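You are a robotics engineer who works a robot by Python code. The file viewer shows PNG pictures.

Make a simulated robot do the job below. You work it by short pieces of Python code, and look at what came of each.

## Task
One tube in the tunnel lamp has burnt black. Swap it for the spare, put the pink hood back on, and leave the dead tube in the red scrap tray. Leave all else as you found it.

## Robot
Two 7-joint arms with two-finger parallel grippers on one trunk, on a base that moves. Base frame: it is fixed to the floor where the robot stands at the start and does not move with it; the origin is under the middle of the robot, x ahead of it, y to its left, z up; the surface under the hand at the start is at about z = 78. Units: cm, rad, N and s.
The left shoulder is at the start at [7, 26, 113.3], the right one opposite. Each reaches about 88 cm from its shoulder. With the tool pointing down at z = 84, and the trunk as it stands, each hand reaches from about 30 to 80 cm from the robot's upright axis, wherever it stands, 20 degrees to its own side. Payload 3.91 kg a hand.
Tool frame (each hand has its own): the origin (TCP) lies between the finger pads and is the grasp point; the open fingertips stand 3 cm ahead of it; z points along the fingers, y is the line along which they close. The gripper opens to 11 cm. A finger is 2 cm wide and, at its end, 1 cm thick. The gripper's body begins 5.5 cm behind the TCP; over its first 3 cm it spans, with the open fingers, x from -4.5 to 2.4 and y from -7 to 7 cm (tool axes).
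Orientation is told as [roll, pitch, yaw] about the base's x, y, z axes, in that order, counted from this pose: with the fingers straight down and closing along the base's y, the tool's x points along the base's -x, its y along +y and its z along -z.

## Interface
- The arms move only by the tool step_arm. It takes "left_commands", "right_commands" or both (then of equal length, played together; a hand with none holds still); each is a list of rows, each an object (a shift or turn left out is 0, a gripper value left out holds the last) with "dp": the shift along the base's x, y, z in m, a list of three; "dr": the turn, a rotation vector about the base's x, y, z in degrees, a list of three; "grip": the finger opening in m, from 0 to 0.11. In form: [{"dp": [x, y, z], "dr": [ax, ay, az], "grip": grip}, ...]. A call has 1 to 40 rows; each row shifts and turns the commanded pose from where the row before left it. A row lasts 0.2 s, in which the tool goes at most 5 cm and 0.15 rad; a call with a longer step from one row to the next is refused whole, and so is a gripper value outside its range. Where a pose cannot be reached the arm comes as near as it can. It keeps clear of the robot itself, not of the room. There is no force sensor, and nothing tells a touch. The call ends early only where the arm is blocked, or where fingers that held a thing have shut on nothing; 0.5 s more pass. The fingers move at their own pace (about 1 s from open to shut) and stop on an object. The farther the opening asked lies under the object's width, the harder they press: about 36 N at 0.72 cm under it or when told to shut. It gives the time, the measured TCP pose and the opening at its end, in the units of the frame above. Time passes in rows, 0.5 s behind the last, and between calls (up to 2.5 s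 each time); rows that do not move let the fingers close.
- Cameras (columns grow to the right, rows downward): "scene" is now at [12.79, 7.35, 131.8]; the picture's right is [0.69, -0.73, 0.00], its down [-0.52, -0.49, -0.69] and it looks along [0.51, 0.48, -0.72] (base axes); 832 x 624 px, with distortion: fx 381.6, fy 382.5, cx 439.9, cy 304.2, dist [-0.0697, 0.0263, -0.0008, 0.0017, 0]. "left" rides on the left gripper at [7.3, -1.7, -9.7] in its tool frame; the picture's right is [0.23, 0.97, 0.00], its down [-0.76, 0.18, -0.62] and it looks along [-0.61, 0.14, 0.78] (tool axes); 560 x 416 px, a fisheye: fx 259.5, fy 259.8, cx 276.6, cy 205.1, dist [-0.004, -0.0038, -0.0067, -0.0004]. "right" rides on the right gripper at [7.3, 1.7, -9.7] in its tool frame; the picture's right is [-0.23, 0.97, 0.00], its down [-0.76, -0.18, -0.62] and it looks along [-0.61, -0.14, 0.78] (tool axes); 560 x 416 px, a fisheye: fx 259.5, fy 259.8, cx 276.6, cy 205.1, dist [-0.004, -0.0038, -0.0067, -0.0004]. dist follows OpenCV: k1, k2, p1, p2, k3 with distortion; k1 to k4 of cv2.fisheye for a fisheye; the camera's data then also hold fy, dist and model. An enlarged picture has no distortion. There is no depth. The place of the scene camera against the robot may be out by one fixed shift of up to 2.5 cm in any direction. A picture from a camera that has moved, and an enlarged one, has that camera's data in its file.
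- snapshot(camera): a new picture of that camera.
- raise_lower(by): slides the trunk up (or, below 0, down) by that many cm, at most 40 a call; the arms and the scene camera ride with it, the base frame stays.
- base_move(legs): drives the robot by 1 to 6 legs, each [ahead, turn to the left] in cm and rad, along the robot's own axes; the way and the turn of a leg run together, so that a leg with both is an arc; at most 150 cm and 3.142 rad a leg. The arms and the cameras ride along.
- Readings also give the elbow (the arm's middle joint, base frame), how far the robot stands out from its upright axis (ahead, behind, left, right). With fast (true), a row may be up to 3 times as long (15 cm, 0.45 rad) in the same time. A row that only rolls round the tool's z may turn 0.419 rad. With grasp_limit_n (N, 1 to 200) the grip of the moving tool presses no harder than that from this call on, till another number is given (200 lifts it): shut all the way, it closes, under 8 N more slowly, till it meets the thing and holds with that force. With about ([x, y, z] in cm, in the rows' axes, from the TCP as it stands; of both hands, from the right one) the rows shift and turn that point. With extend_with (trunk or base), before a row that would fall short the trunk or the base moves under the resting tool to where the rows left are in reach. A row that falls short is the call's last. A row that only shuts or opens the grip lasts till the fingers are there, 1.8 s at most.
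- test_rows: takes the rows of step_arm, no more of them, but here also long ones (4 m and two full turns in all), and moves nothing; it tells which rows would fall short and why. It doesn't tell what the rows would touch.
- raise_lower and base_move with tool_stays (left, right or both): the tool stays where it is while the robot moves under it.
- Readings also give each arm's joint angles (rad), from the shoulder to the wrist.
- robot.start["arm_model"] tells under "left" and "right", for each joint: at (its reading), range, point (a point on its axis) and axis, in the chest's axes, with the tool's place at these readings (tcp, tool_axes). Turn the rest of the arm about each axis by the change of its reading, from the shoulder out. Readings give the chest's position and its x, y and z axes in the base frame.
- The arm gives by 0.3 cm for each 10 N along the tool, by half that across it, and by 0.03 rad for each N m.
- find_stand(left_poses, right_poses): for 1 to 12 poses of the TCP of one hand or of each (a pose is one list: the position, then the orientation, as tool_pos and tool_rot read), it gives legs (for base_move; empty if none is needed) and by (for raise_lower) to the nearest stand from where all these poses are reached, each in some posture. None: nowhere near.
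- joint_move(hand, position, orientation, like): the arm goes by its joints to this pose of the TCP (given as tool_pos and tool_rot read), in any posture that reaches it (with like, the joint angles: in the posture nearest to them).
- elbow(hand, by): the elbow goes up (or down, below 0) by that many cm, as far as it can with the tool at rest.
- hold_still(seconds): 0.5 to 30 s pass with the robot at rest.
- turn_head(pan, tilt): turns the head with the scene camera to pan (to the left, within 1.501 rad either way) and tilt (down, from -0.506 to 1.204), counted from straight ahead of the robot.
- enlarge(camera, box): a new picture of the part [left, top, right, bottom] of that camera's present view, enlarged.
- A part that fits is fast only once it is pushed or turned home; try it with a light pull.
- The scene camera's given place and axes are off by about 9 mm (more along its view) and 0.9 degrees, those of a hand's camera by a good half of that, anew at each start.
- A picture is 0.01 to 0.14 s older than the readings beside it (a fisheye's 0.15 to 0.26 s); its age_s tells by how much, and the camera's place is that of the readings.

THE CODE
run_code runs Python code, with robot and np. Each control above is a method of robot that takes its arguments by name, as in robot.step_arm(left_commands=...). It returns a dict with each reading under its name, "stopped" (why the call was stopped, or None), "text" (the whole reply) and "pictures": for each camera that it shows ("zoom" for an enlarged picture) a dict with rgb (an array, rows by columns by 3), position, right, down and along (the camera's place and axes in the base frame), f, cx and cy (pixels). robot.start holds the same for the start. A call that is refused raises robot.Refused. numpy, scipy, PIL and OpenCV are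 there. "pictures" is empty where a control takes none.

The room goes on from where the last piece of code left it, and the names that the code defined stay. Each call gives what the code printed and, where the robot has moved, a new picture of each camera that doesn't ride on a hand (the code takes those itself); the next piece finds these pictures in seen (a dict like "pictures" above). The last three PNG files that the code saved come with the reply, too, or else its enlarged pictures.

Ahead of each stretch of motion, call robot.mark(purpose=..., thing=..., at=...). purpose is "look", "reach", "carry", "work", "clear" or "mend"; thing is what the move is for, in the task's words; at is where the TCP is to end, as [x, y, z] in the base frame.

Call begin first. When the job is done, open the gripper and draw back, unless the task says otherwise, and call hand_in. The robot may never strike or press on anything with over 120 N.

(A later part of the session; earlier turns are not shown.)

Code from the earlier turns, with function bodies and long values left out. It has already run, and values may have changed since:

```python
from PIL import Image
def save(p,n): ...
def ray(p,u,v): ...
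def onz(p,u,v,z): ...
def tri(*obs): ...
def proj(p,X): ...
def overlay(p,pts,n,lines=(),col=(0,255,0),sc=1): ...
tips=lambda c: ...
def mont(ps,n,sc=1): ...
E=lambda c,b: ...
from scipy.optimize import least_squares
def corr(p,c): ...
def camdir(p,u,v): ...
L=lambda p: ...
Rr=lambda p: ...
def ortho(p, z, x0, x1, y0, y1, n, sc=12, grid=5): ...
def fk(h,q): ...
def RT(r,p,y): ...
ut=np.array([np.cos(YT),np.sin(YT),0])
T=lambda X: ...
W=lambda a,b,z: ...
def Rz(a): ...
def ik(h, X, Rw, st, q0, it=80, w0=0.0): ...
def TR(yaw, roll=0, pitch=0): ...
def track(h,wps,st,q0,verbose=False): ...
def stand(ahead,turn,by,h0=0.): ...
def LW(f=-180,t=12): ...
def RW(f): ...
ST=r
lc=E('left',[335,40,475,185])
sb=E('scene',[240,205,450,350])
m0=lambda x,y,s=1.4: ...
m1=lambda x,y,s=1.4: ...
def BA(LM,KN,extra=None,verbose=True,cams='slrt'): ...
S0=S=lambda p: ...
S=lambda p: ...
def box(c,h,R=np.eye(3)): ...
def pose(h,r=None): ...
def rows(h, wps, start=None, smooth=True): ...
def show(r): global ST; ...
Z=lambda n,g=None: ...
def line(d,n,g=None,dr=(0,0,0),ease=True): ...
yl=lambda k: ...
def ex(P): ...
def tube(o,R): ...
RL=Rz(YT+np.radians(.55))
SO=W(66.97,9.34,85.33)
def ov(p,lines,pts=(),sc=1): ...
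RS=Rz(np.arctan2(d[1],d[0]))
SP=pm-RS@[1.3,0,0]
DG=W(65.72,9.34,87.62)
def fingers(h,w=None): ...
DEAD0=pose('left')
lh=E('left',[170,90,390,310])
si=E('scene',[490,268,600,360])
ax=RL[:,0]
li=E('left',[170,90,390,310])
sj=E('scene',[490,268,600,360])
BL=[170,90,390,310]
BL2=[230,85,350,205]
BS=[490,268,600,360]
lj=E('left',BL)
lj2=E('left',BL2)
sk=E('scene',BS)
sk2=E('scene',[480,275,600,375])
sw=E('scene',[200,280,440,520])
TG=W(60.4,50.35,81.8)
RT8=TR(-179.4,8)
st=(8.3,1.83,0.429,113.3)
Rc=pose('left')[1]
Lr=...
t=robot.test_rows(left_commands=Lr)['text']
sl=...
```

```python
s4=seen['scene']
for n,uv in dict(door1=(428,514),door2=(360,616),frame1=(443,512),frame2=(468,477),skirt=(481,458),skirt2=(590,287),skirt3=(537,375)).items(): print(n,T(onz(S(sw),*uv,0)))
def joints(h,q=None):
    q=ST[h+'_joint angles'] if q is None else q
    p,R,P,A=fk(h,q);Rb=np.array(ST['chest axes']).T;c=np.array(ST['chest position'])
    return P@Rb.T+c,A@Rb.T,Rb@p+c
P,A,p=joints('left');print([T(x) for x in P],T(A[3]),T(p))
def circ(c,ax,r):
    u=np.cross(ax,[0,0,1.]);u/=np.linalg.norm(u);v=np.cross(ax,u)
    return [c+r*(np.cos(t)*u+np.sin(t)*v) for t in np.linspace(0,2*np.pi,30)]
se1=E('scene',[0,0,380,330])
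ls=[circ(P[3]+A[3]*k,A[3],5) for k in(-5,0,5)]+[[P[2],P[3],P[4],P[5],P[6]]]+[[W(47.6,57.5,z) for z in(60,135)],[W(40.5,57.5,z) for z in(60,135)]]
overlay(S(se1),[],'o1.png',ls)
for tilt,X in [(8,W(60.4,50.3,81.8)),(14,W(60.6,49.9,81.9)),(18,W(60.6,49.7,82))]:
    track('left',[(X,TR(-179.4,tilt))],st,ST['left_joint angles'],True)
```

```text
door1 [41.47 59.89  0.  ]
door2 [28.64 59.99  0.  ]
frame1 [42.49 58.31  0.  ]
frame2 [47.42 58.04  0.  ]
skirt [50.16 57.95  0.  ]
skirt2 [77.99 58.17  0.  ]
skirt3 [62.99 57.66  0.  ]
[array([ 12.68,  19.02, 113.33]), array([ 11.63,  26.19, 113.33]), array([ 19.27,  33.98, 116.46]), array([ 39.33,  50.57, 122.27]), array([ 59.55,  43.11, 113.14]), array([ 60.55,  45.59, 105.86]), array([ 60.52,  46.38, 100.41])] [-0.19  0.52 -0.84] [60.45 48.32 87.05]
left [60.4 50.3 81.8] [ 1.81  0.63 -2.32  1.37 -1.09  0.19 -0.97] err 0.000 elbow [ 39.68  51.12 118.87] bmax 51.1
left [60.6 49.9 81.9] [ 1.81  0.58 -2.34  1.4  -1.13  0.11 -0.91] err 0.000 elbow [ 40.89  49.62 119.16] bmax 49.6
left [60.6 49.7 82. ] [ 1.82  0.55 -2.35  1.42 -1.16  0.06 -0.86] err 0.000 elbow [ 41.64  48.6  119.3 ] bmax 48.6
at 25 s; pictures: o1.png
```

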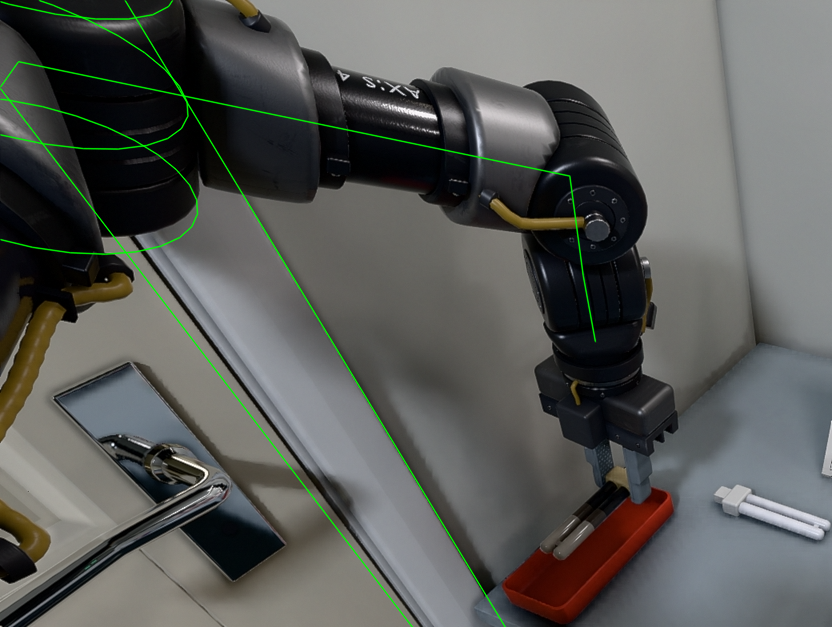

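```python
lk=E('left',[190,35,350,205]);ll=E('left',[378,25,530,145]);sm=E('scene',[250,225,380,335])
def trayl(a0=47.5,a1=65.4,b0=47.1,b1=54.25,z=80.4):
    return [[W(a0,b0-.1,z),W(a1,b0+.1,z),W(a1,b1+.1,z),W(a0,b1-.1,z),W(a0,b0-.1,z)]]
mont([ov(L(lk),trayl(),sc=1.4),ov(L(ll),tube(SP,RS),sc=1.4)],'a.png')
p,R=pose('left');pD,RD=DEAD0
overlay(S(sm),[],'o2.png',trayl()+tube(p+R@RD.T@(SO-0.07*ax-pD),R@RD.T@RL))
```

```text
at 25 s; pictures: _o.png, a.png, o2.png
```

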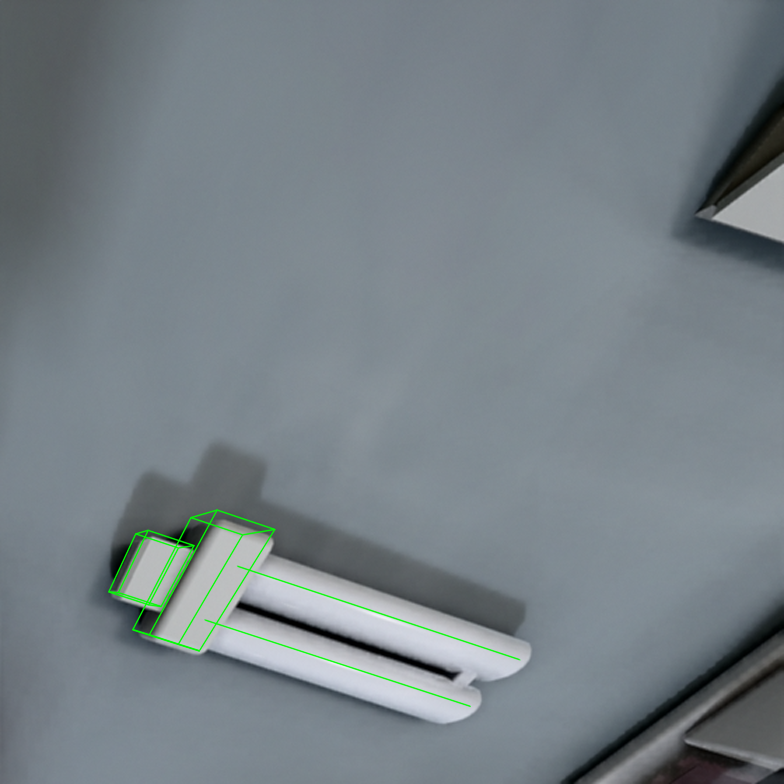

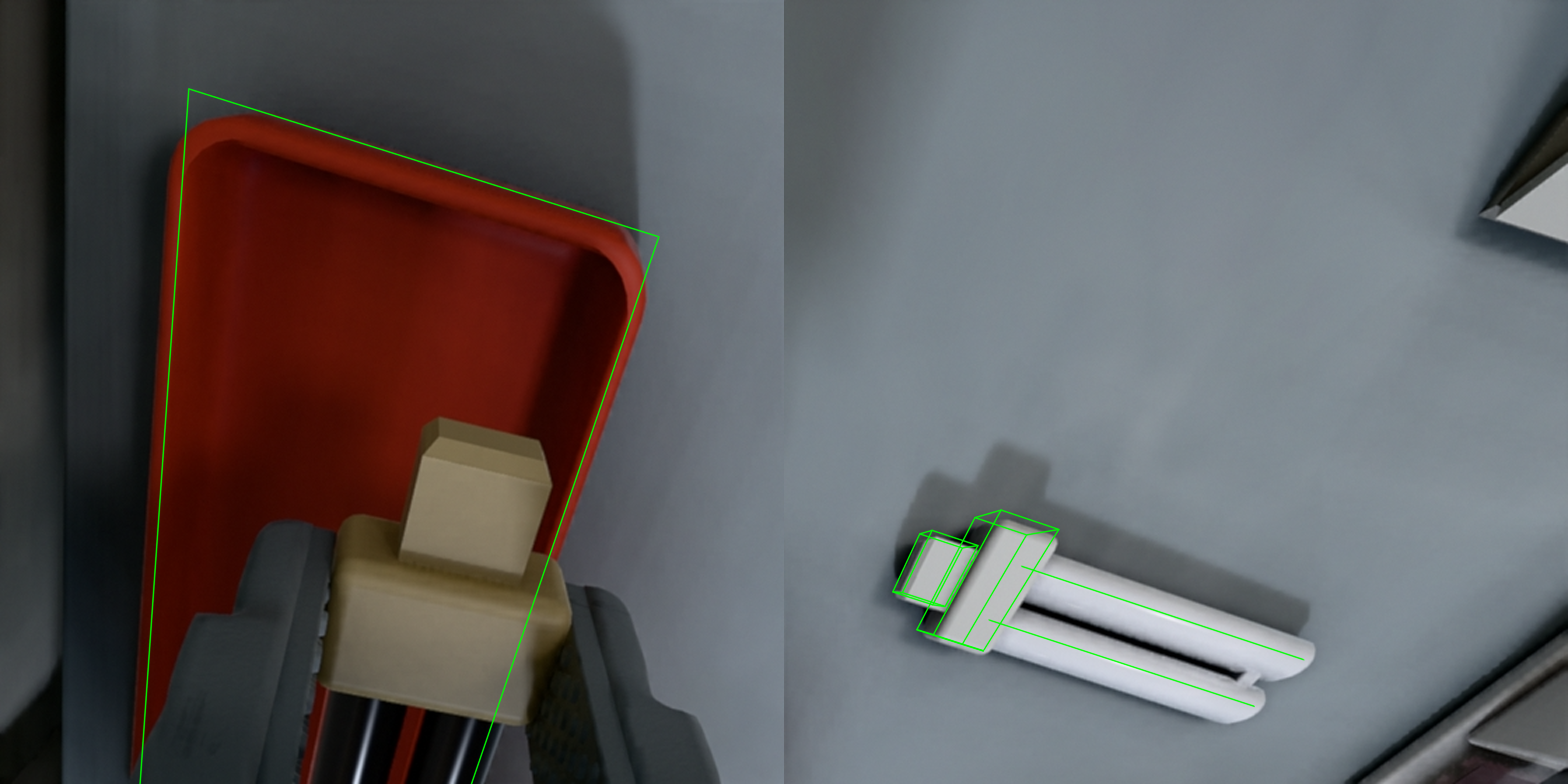

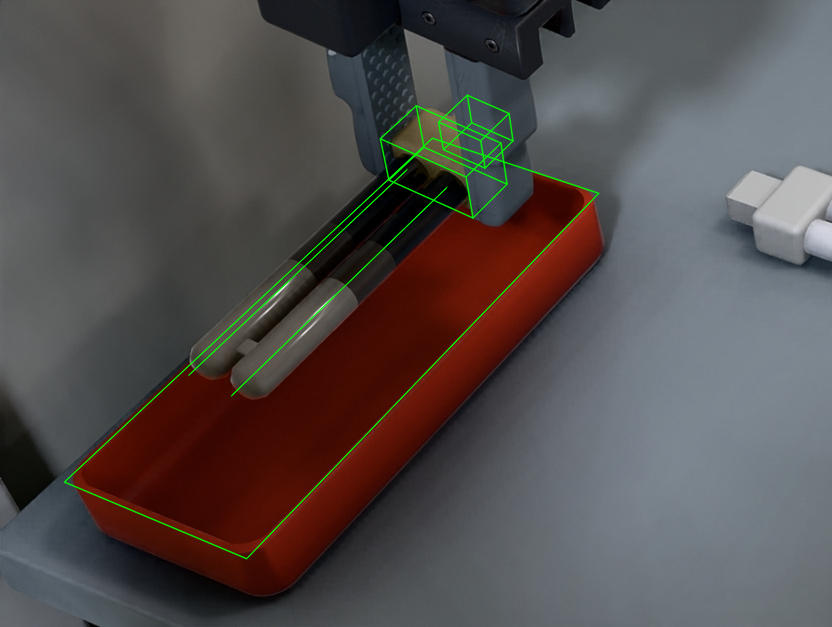

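```python
TG=W(60.6,50.15,81.92);RT16=TR(-179.4,16)
robot.mark(purpose='carry',thing='dead tube',at=TG.round(1).tolist())
Lr=rows('left',[(3,W(60.6,49.9,84.3),RT16,None),(3,W(60.6,50.15,82.2),RT16,None),(1,TG,RT16,None)])+Z(1)
show(robot.step_arm(left_commands=Lr));print(ST['stands out'])
lm=E('left',[150,40,420,310]);sn=E('scene',[250,225,380,335]);mont([lm],'a.png',1.4);save(sn,'sn.png')
```

```text
t 26.7 stopped None chest [8.3, 1.86, 113.33]
left [60.58 50.03 82.05] yaw,pitch,roll [-179.21   -0.31   15.88] w 3.1 elbow [ 40.78  49.75 118.55] [1.791, 0.593, -2.279, 1.401, -1.189, 0.051, -0.909]
right [ 59.93 -17.1  101.79] yaw,pitch,roll [-89.25   0.06  -0.06] w 1.65 elbow [ 49.   -38.27 133.01] [2.238, 0.539, -2.066, 1.967, -1.237, 0.469, -1.646]
[68.6, 28.4, 53.6, 50.8]
at 27 s; pictures: scene, a.png, sn.png
```

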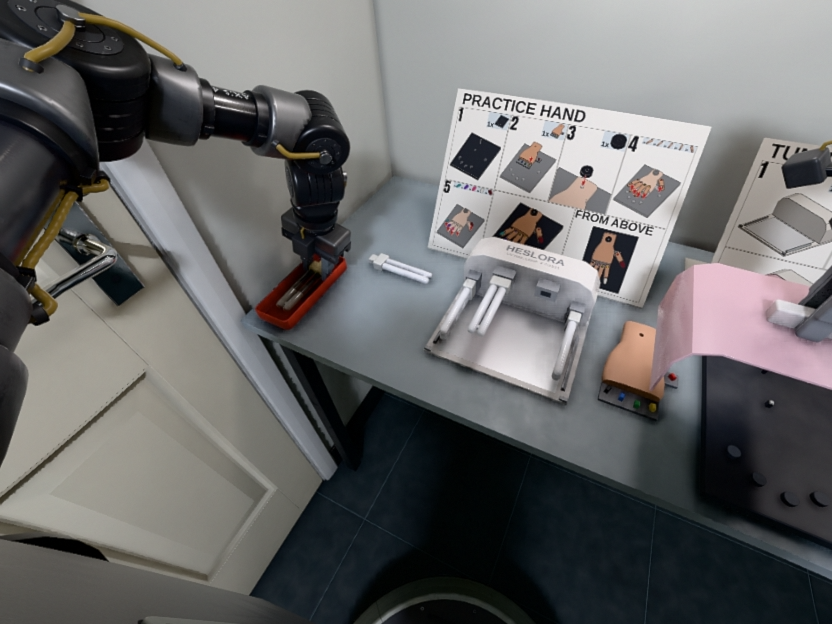

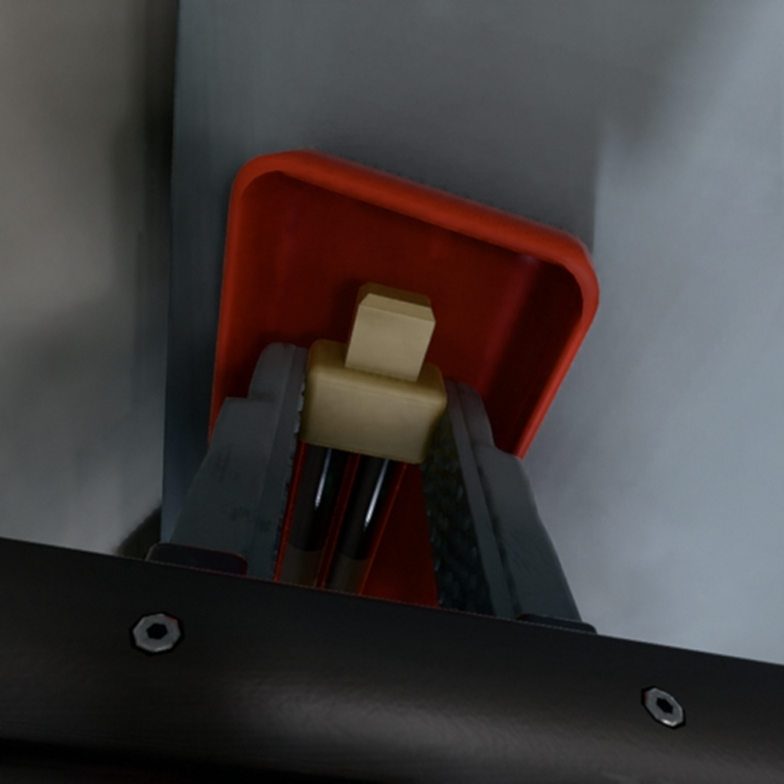

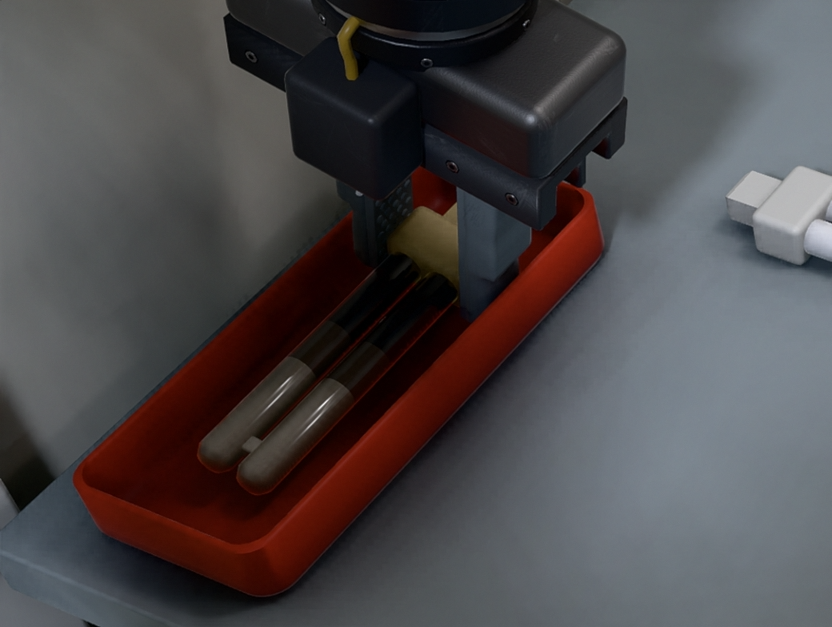

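```python
robot.mark(purpose='clear',thing='dead tube',at=W(60.7,49.3,86).round(1).tolist())
Rc=pose('left')[1]
RSP=TR(-90.05,1.8)
path=rows('left',[(3,W(60.7,49.4,85.6),Rc,4.0),(6,W(65.5,44,87),TR(-135,9),5.2),(6,W(68.7,41.2,85),RSP,5.2)])+Z(2)
t=robot.test_rows(left_commands=path)['text'];print(t)
show(robot.step_arm(left_commands=[{'grip':0.04}]+path[:3]))
if ST['stopped'] is None and t.startswith('every'):
    robot.mark(purpose='reach',thing='spare tube',at=W(68.7,41.2,81.2).round(1).tolist())
    show(robot.step_arm(left_commands=path[3:]))
ln=E('left',[170,70,390,290]);so=E('scene',[345,215,455,300]);sp=E('scene',[250,225,380,335])
overlay(L(ln),[],'o1.png',tube(SP,RS)+fingers('left'),sc=1.4);overlay(S(so),[],'o2.png',tube(SP,RS)+fingers('left'));save(sp,'sp.png')
```

```text
every row is in reach
t 28.2 stopped None chest [8.29, 1.85, 113.33]
left [60.65 49.28 85.61] yaw,pitch,roll [-179.21   -0.31   15.88] w 3.97 elbow [ 40.43  49.84 120.74] [1.857, 0.595, -2.258, 1.44, -1.25, 0.08, -0.899]
right [ 59.93 -17.11 101.79] yaw,pitch,roll [-89.25   0.06  -0.06] w 1.65 elbow [ 49.   -38.27 133.01] [2.238, 0.539, -2.066, 1.967, -1.237, 0.469, -1.646]
t 31.0 stopped None chest [8.26, 1.76, 113.38]
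left [68.71 41.29 85.16] yaw,pitch,roll [-89.94   0.12   1.66] w 5.19 elbow [ 45.4   43.33 116.64] [1.705, 0.391, -2.066, 0.969, -1.281, 0.325, 0.45]
right [ 59.92 -17.11 101.79] yaw,pitch,roll [-89.25   0.06  -0.06] w 1.65 elbow [ 49.   -38.27 133.01] [2.236, 0.539, -2.068, 1.967, -1.236, 0.468, -1.646]
at 31 s; pictures: scene, o1.png, o2.png, sp.png
```

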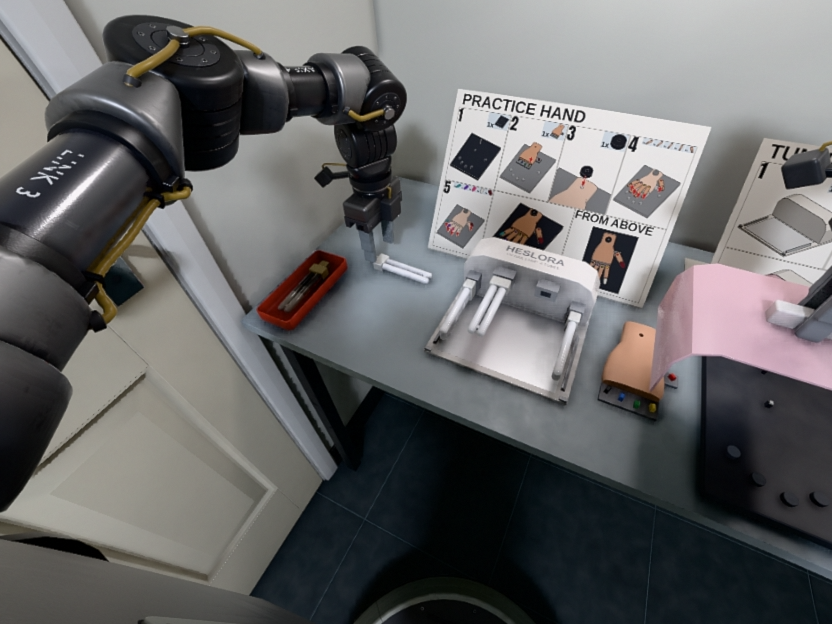

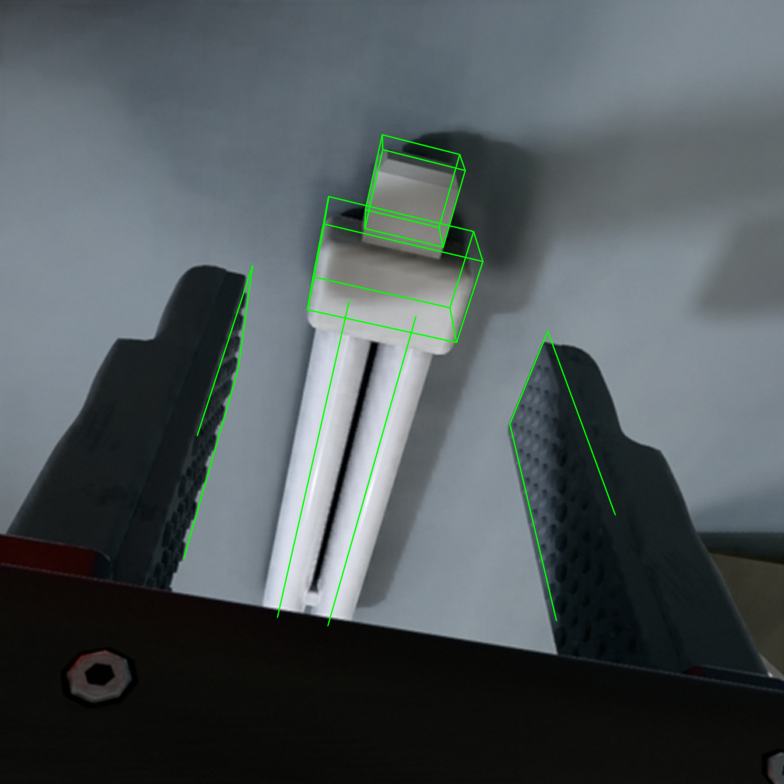

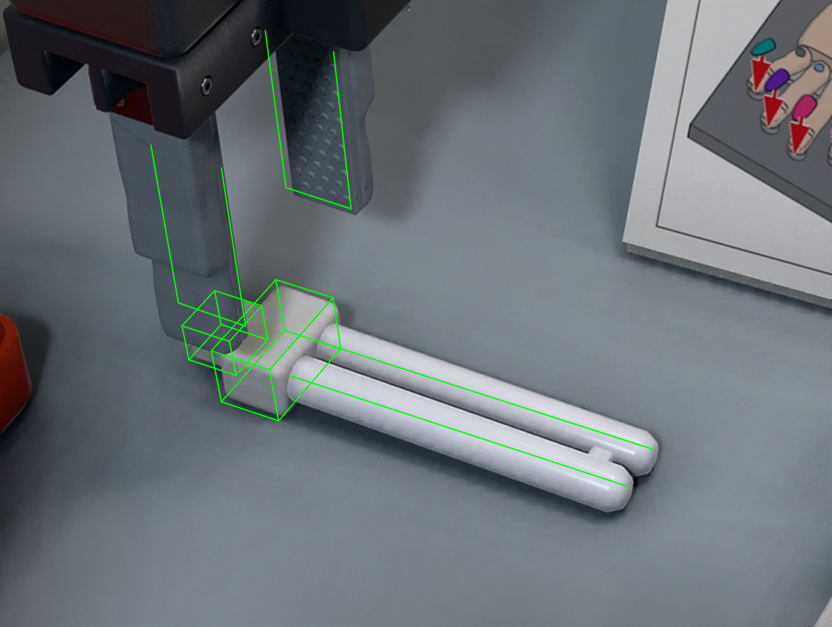

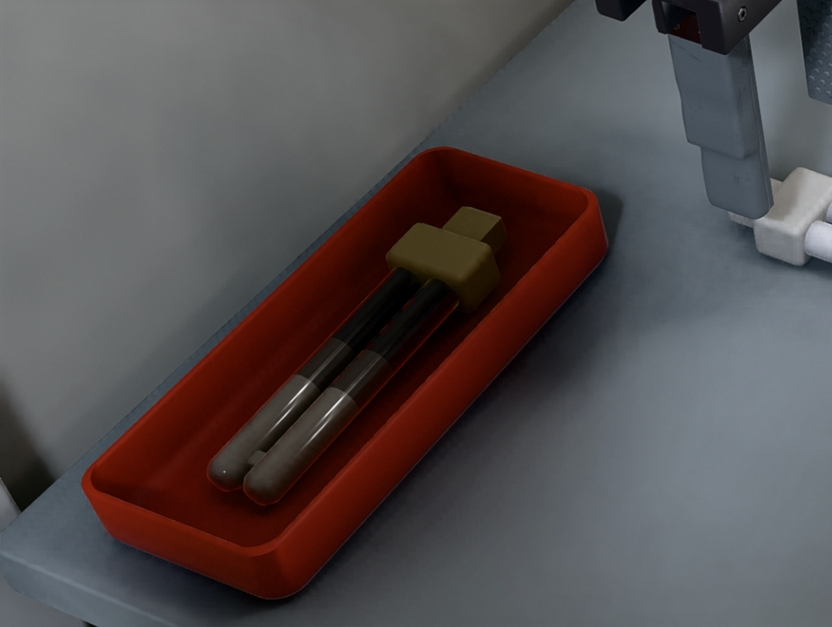

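```python
robot.mark(purpose='reach',thing='spare tube',at=W(68.73,41.05,81.2).round(1).tolist())
show(robot.step_arm(left_commands=line(W(0.02,-0.22,-3.88),4)+[{'grip':0.0}]+Z(1),grasp_limit_n=34))
SPG=pose('left')
lo=E('left',BL);lo2=E('left',BL2)
mont([lj,lo],'a.png',1.4);mont([lj2,lo2],'b.png',1.4)
```

```text
t 33.1 stopped None chest [8.27, 1.76, 113.38]
left [68.58 40.86 81.11] yaw,pitch,roll [-90.17   0.11   1.66] w 3.08 elbow [ 45.66  42.78 114.35] [1.634, 0.377, -2.07, 0.93, -1.229, 0.298, 0.445]
right [ 59.93 -17.11 101.79] yaw,pitch,roll [-89.25   0.06  -0.06] w 1.65 elbow [ 49.   -38.27 133.01] [2.236, 0.539, -2.068, 1.967, -1.236, 0.468, -1.646]
at 33 s; pictures: scene, a.png, b.png
```

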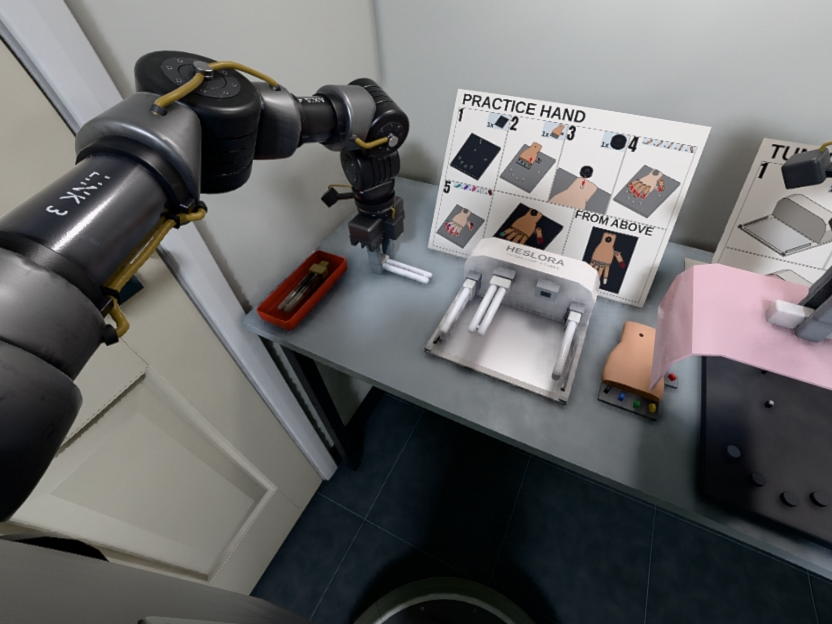

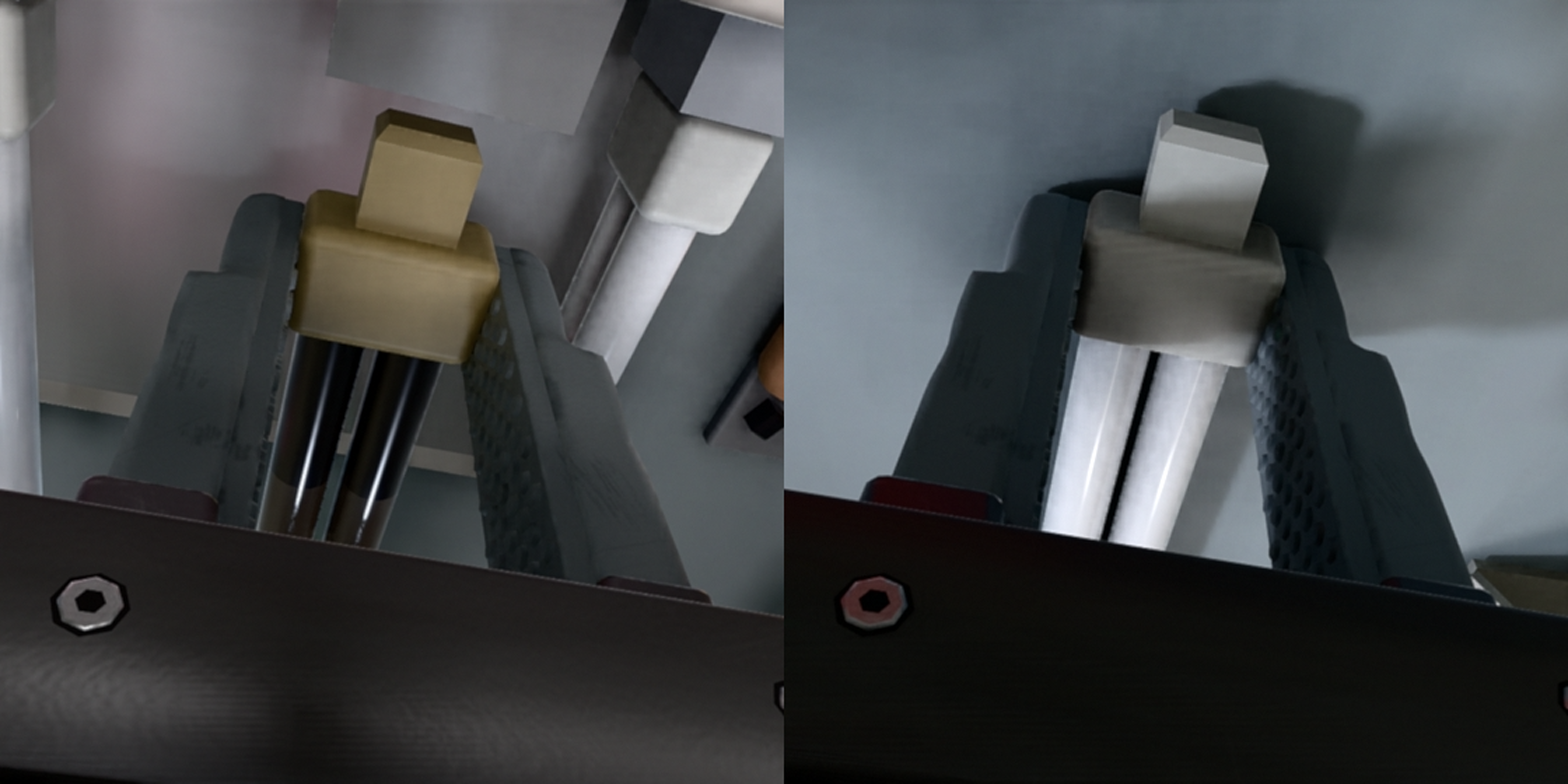

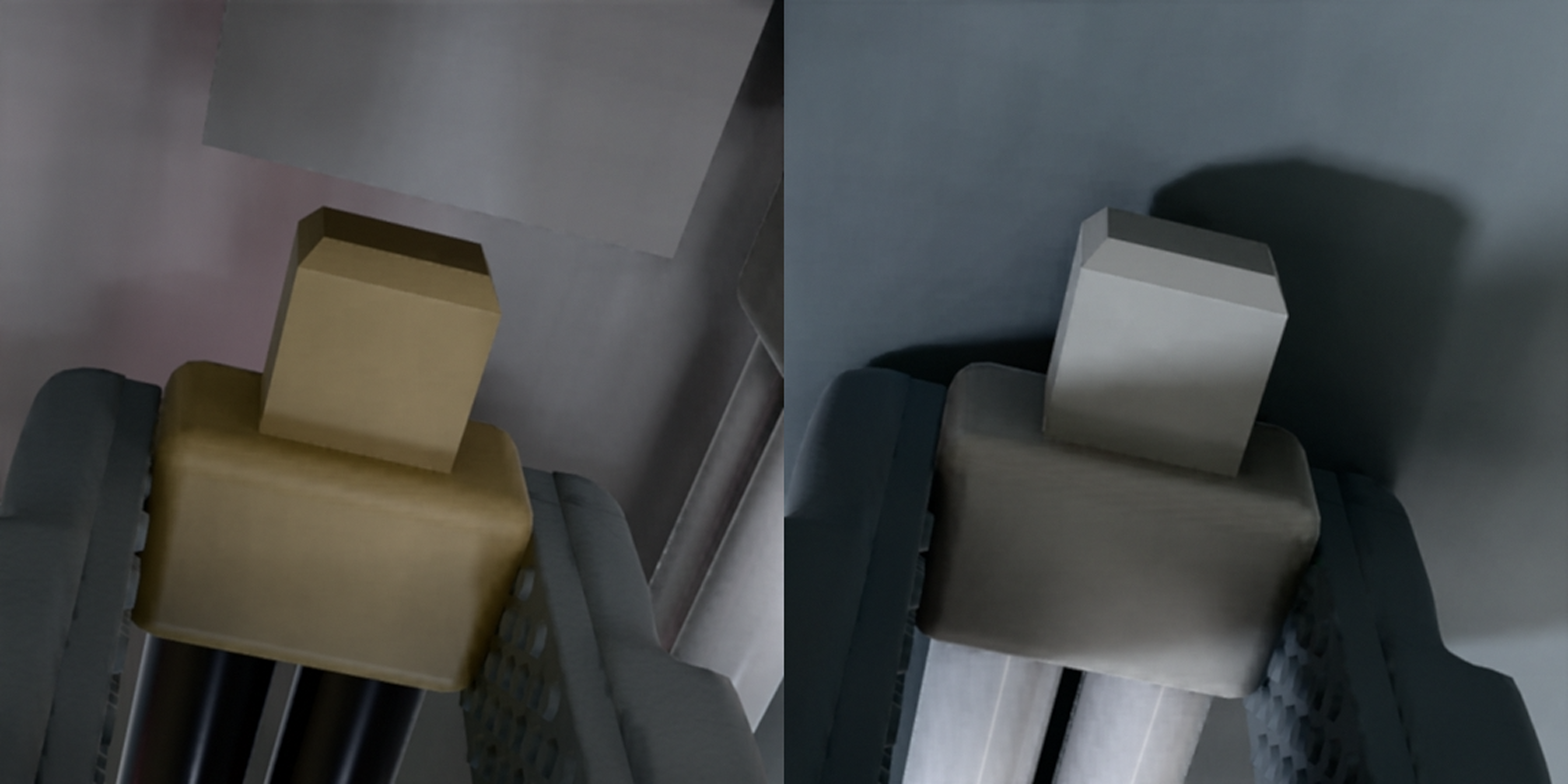

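```python
RIN=TR(-179.55)
start=(W(68.66,40.97,81.17),TR(-90.05,1.7))
PRE=W(63.15,9.31,87.5)
Lr=rows('left',[(3,W(68.0,40.9,87),TR(-93,1.6),None),(4,W(65,36,92.7),TR(-124,1),None),(7,W(62.5,13,93),TR(-177.5,0),None),(2,W(62.5,9.4,91.6),RIN,None),(3,W(63.05,9.31,87.8),RIN,None),(1,PRE,RIN,None)],start=start)+Z(2)
print(max(np.linalg.norm(r['dp']) for r in Lr),max(np.linalg.norm(r['dr']) for r in Lr));t=robot.test_rows(left_commands=Lr)['text'];print(t)
if t.startswith('every'):
    robot.mark(purpose='carry',thing='spare tube',at=PRE.round(1).tolist())
    show(robot.step_arm(left_commands=Lr))
    lp=E('left',BL);lp2=E('left',BL2);sq=E('scene',BS);sq2=E('scene',[480,275,600,375])
    mont([lj2,lp2],'a.png',1.4);mont([sk,sq],'b.png');mont([sk2,sq2],'c.png')
```

```text
Traceback (most recent call last):
  File "code41", line 6, in <module>
    print(max(np.linalg.norm(r['dp']) for r in Lr),max(np.linalg.norm(r['dr']) for r in Lr));t=robot.test_rows(left_commands=Lr)['text'];print(t)
                                                   ~~~^^^^^^^^^^^^^^^^^^^^^^^^^^^^^^^^^^^^^
  File "code41", line 6, in <genexpr>
    print(max(np.linalg.norm(r['dp']) for r in Lr),max(np.linalg.norm(r['dr']) for r in Lr));t=robot.test_rows(left_commands=Lr)['text'];print(t)
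                                                                      ~^^^^^^
KeyError: 'dr'
at 33 s; pictures: none, as the robot has not moved
```

```python
print(max(np.linalg.norm(r['dp']) for r in Lr),max(np.linalg.norm(r.get('dr',0)) for r in Lr));t=robot.test_rows(left_commands=Lr)['text'];print(t)
if t.startswith('every'):
    robot.mark(purpose='carry',thing='spare tube',at=PRE.round(1).tolist())
    show(robot.step_arm(left_commands=Lr))
    lp=E('left',BL);lp2=E('left',BL2);sq=E('scene',BS);sq2=E('scene',[480,275,600,375])
    mont([lj2,lp2],'a.png',1.4);mont([sk,sq],'b.png');mont([sk2,sq2],'c.png')
```

```text
0.03956536488654922 7.751415897739042
every row is in reach
t 37.7 stopped None chest [8.32, 1.79, 113.32]
left [63.21  9.37 87.39] yaw,pitch,roll [-179.49    0.12    0.11] w 3.08 elbow [ 48.29  26.79 122.18] [1.843, -0.051, -2.068, 1.372, -1.119, 0.365, -0.272]
right [ 59.93 -17.13 101.79] yaw,pitch,roll [-89.25   0.06  -0.06] w 1.65 elbow [ 49.   -38.27 133.01] [2.238, 0.539, -2.066, 1.967, -1.237, 0.469, -1.646]
at 38 s; pictures: scene, a.png, b.png, c.png
```

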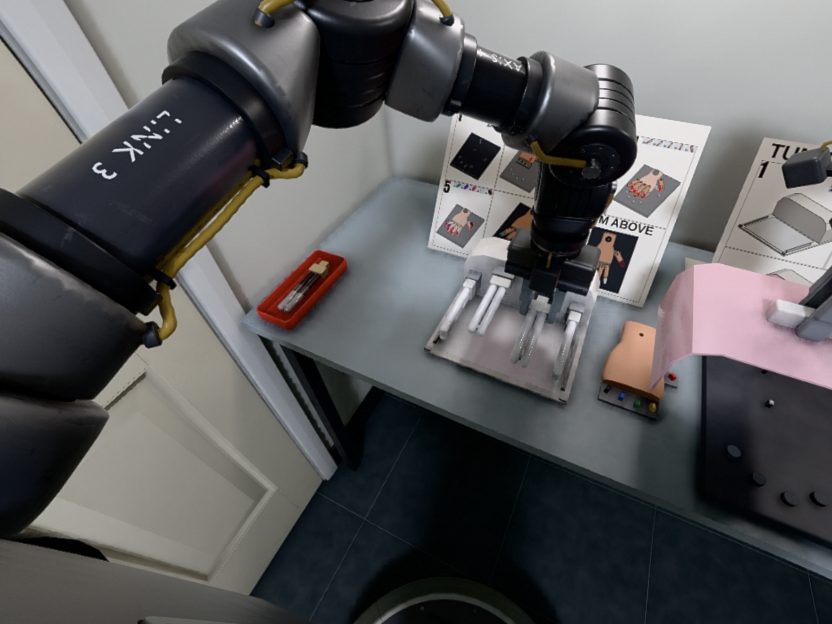

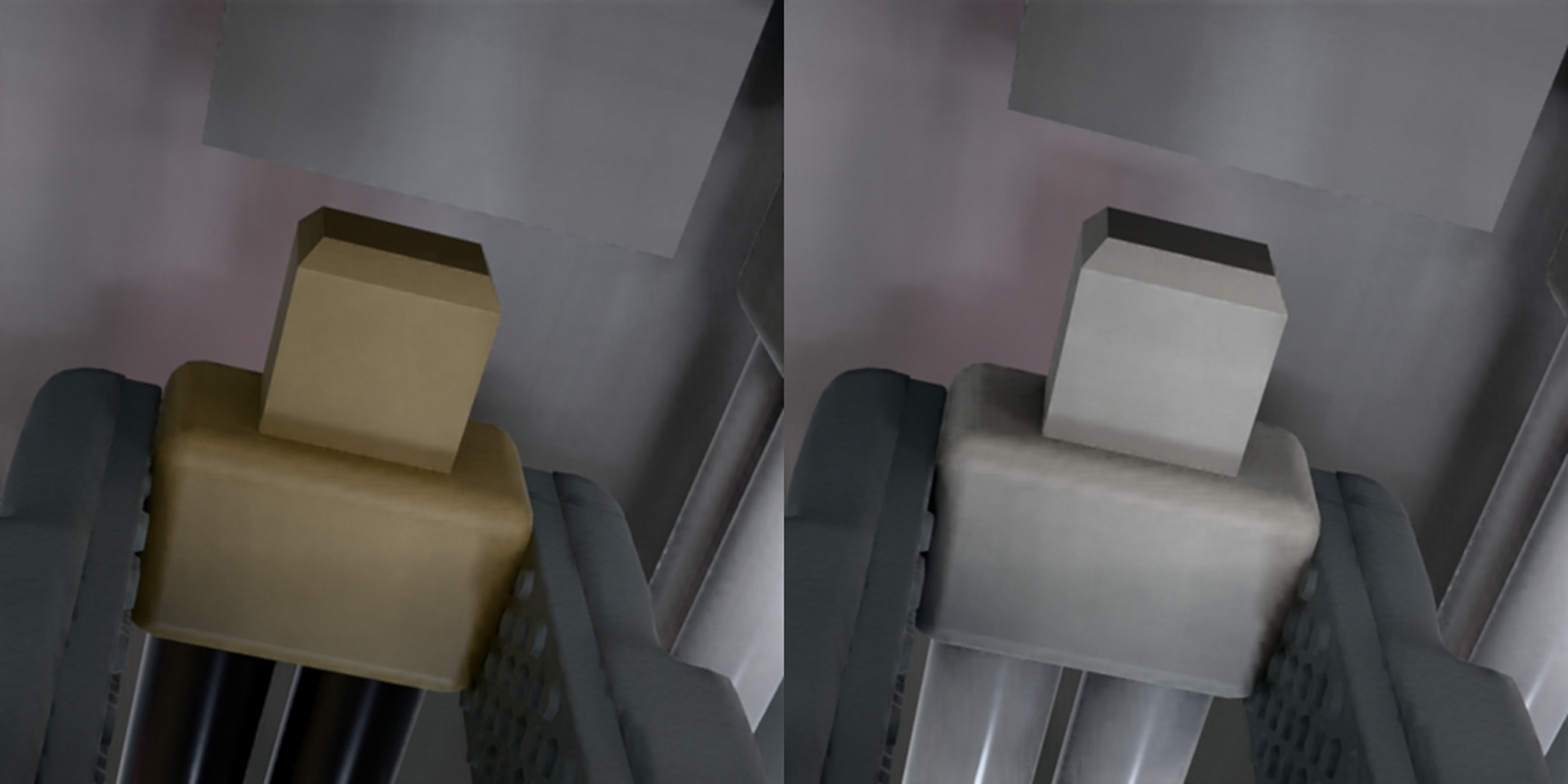

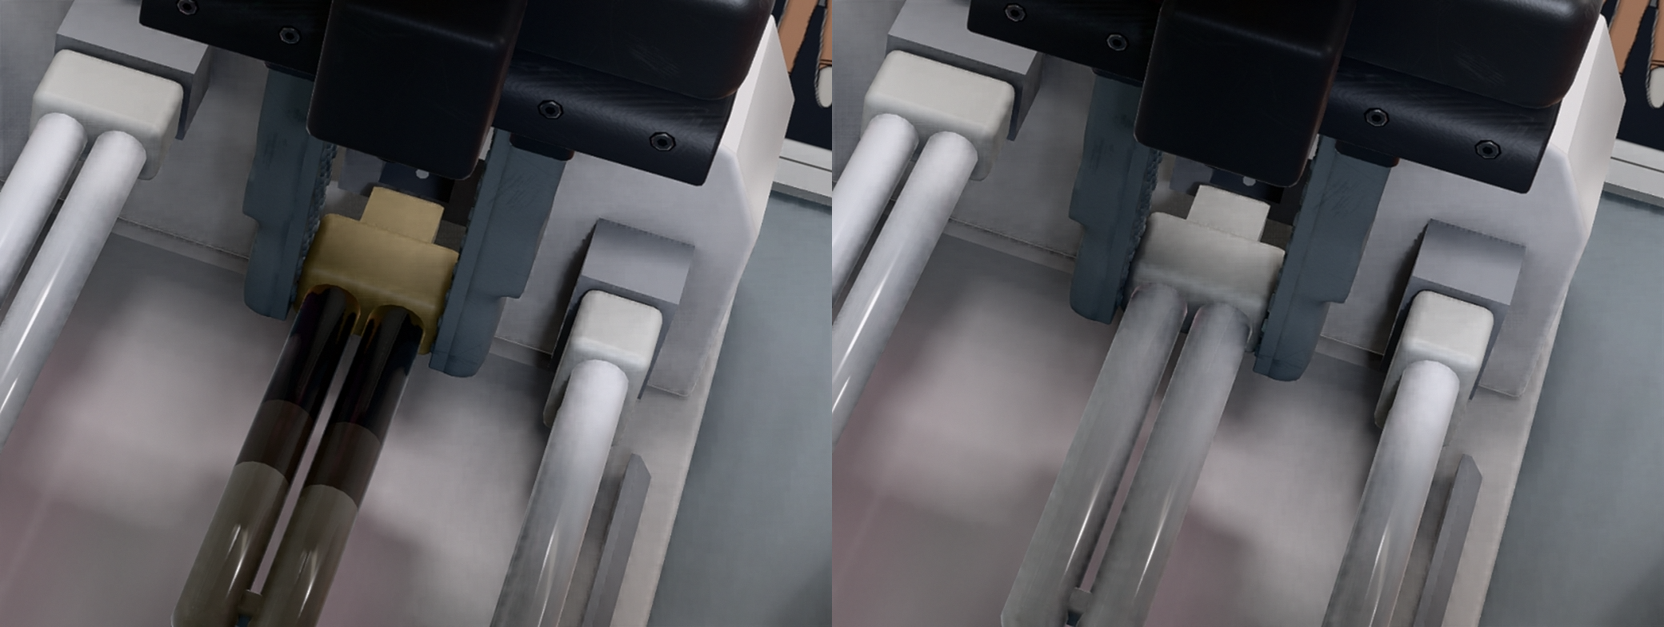

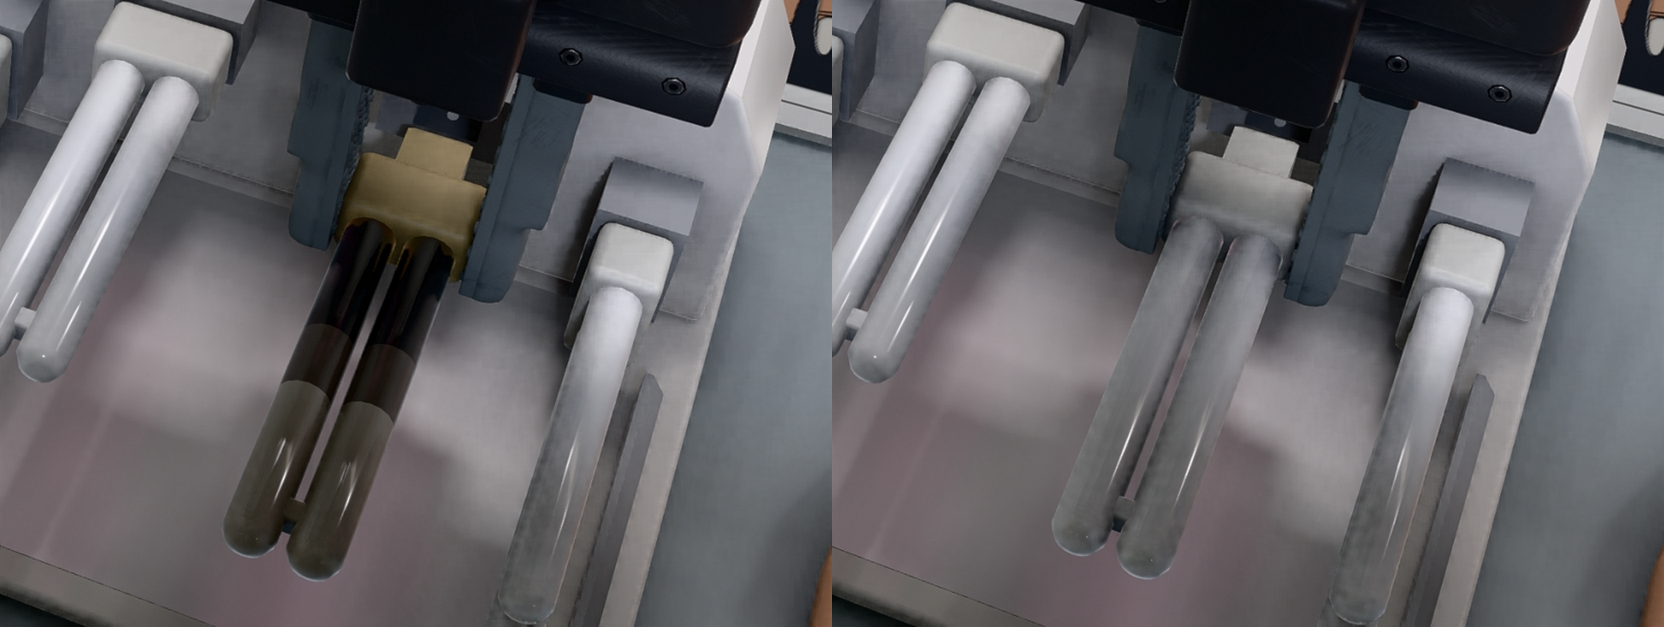

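```python
# differential solve with the reference cameras held fixed
cL_,cS_=L(lj2),S(sk)
plug_ref=[tri((cL_,*m0(298,266)),(cS_,371,194))[0],tri((cL_,*m0(500,314)),(cS_,443,214))[0]];print([T(x) for x in plug_ref])
sock=[onz(cL_,*m0(203,144),86.43),onz(cL_,*m0(672,259),86.43)];print([T(x) for x in sock])
scr=[onz(cS_,550,110,94.2),onz(cS_,290,36,94.2),onz(cS_,662,142,94.2)]
def rs(x):
    dh,dp=x[:3],x[3:]
    e=[(proj(cL_,np.array(sock)-dh)-proj(cL_,sock)-np.array([[1008-784-203,109-144],[1493-784-672,232-259]])/1.4).ravel()/1.5,
       (proj(cS_,np.array(scr)+dh)-proj(cS_,scr)-np.array([[1377-832-550+.7,117.5-110],[1116.5-832-290+.7,43-36],[1488-832-662+.7,149.5-142]])).ravel(),
       (proj(cL_,np.array(plug_ref)+dp-dh)-proj(cL_,plug_ref)-np.array([[0,0],[3,1]])/1.4).ravel(),
       (proj(cS_,np.array(plug_ref)+dp)-proj(cS_,plug_ref)-np.array([[-5,-2],[-5,-2]])).ravel()]
    return np.concatenate(e)
s=least_squares(rs,np.zeros(6));print('hand',T(s.x[:3]),'plug',T(s.x[3:]),s.fun.round(1))
def ona(p,u,v,a):
    o,d=ray(p,u,v);return o+d*(a-o@ut)/(d@ut)
print('hole',[T(ona(S(sl),*uv,66.98)) for uv in[(309,303),(432,339),(416,394),(295,357)]])
```

```text
[array([65.73, 10.15, 85.62]), array([65.76,  8.52, 85.65])]
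[array([66.67, 11.07, 86.43]), array([66.69,  7.69, 86.43])]
hand [-0.24  0.08 -0.01] plug [-0.17  0.1   0.19] [-0.9  0.8 -5.9 -1.6 -3.3 -0.  -3.2  0.1 -2.1  0.1 -0.2  0.1  0.2 -0.1
 -0.1 -0.   0.1  0.1]
hole [array([66.98, 10.15, 85.89]), array([66.98,  8.51, 85.91]), array([66.98,  8.52, 84.87]), array([66.98, 10.15, 84.86])]
at 38 s; pictures: none, as the robot has not moved
```

```python
robot.mark(purpose='work',thing='spare tube',at=W(65.8,9.3,87.5).round(1).tolist())
show(robot.step_arm(left_commands=line(0.5*ax+W(0,-0.1,0.04),2,ease=False)+line(1.95*ax,7,ease=False)+Z(2)))
lq=E('left',BL);sr=E('scene',BS)
mont([lh,lq],'a.png',1.4);mont([si,sr],'b.png')
```

```text
t 40.0 stopped None chest [8.29, 1.81, 113.32]
left [65.65  9.22 87.47] yaw,pitch,roll [-179.61    0.12    0.11] w 3.08 elbow [ 48.7   25.27 121.41] [1.834, -0.098, -2.107, 1.23, -1.119, 0.429, -0.354]
right [ 59.91 -17.09 101.81] yaw,pitch,roll [-89.25   0.06  -0.06] w 1.65 elbow [ 49.   -38.27 133.01] [2.238, 0.539, -2.066, 1.967, -1.237, 0.469, -1.646]
at 40 s; pictures: scene, a.png, b.png
```

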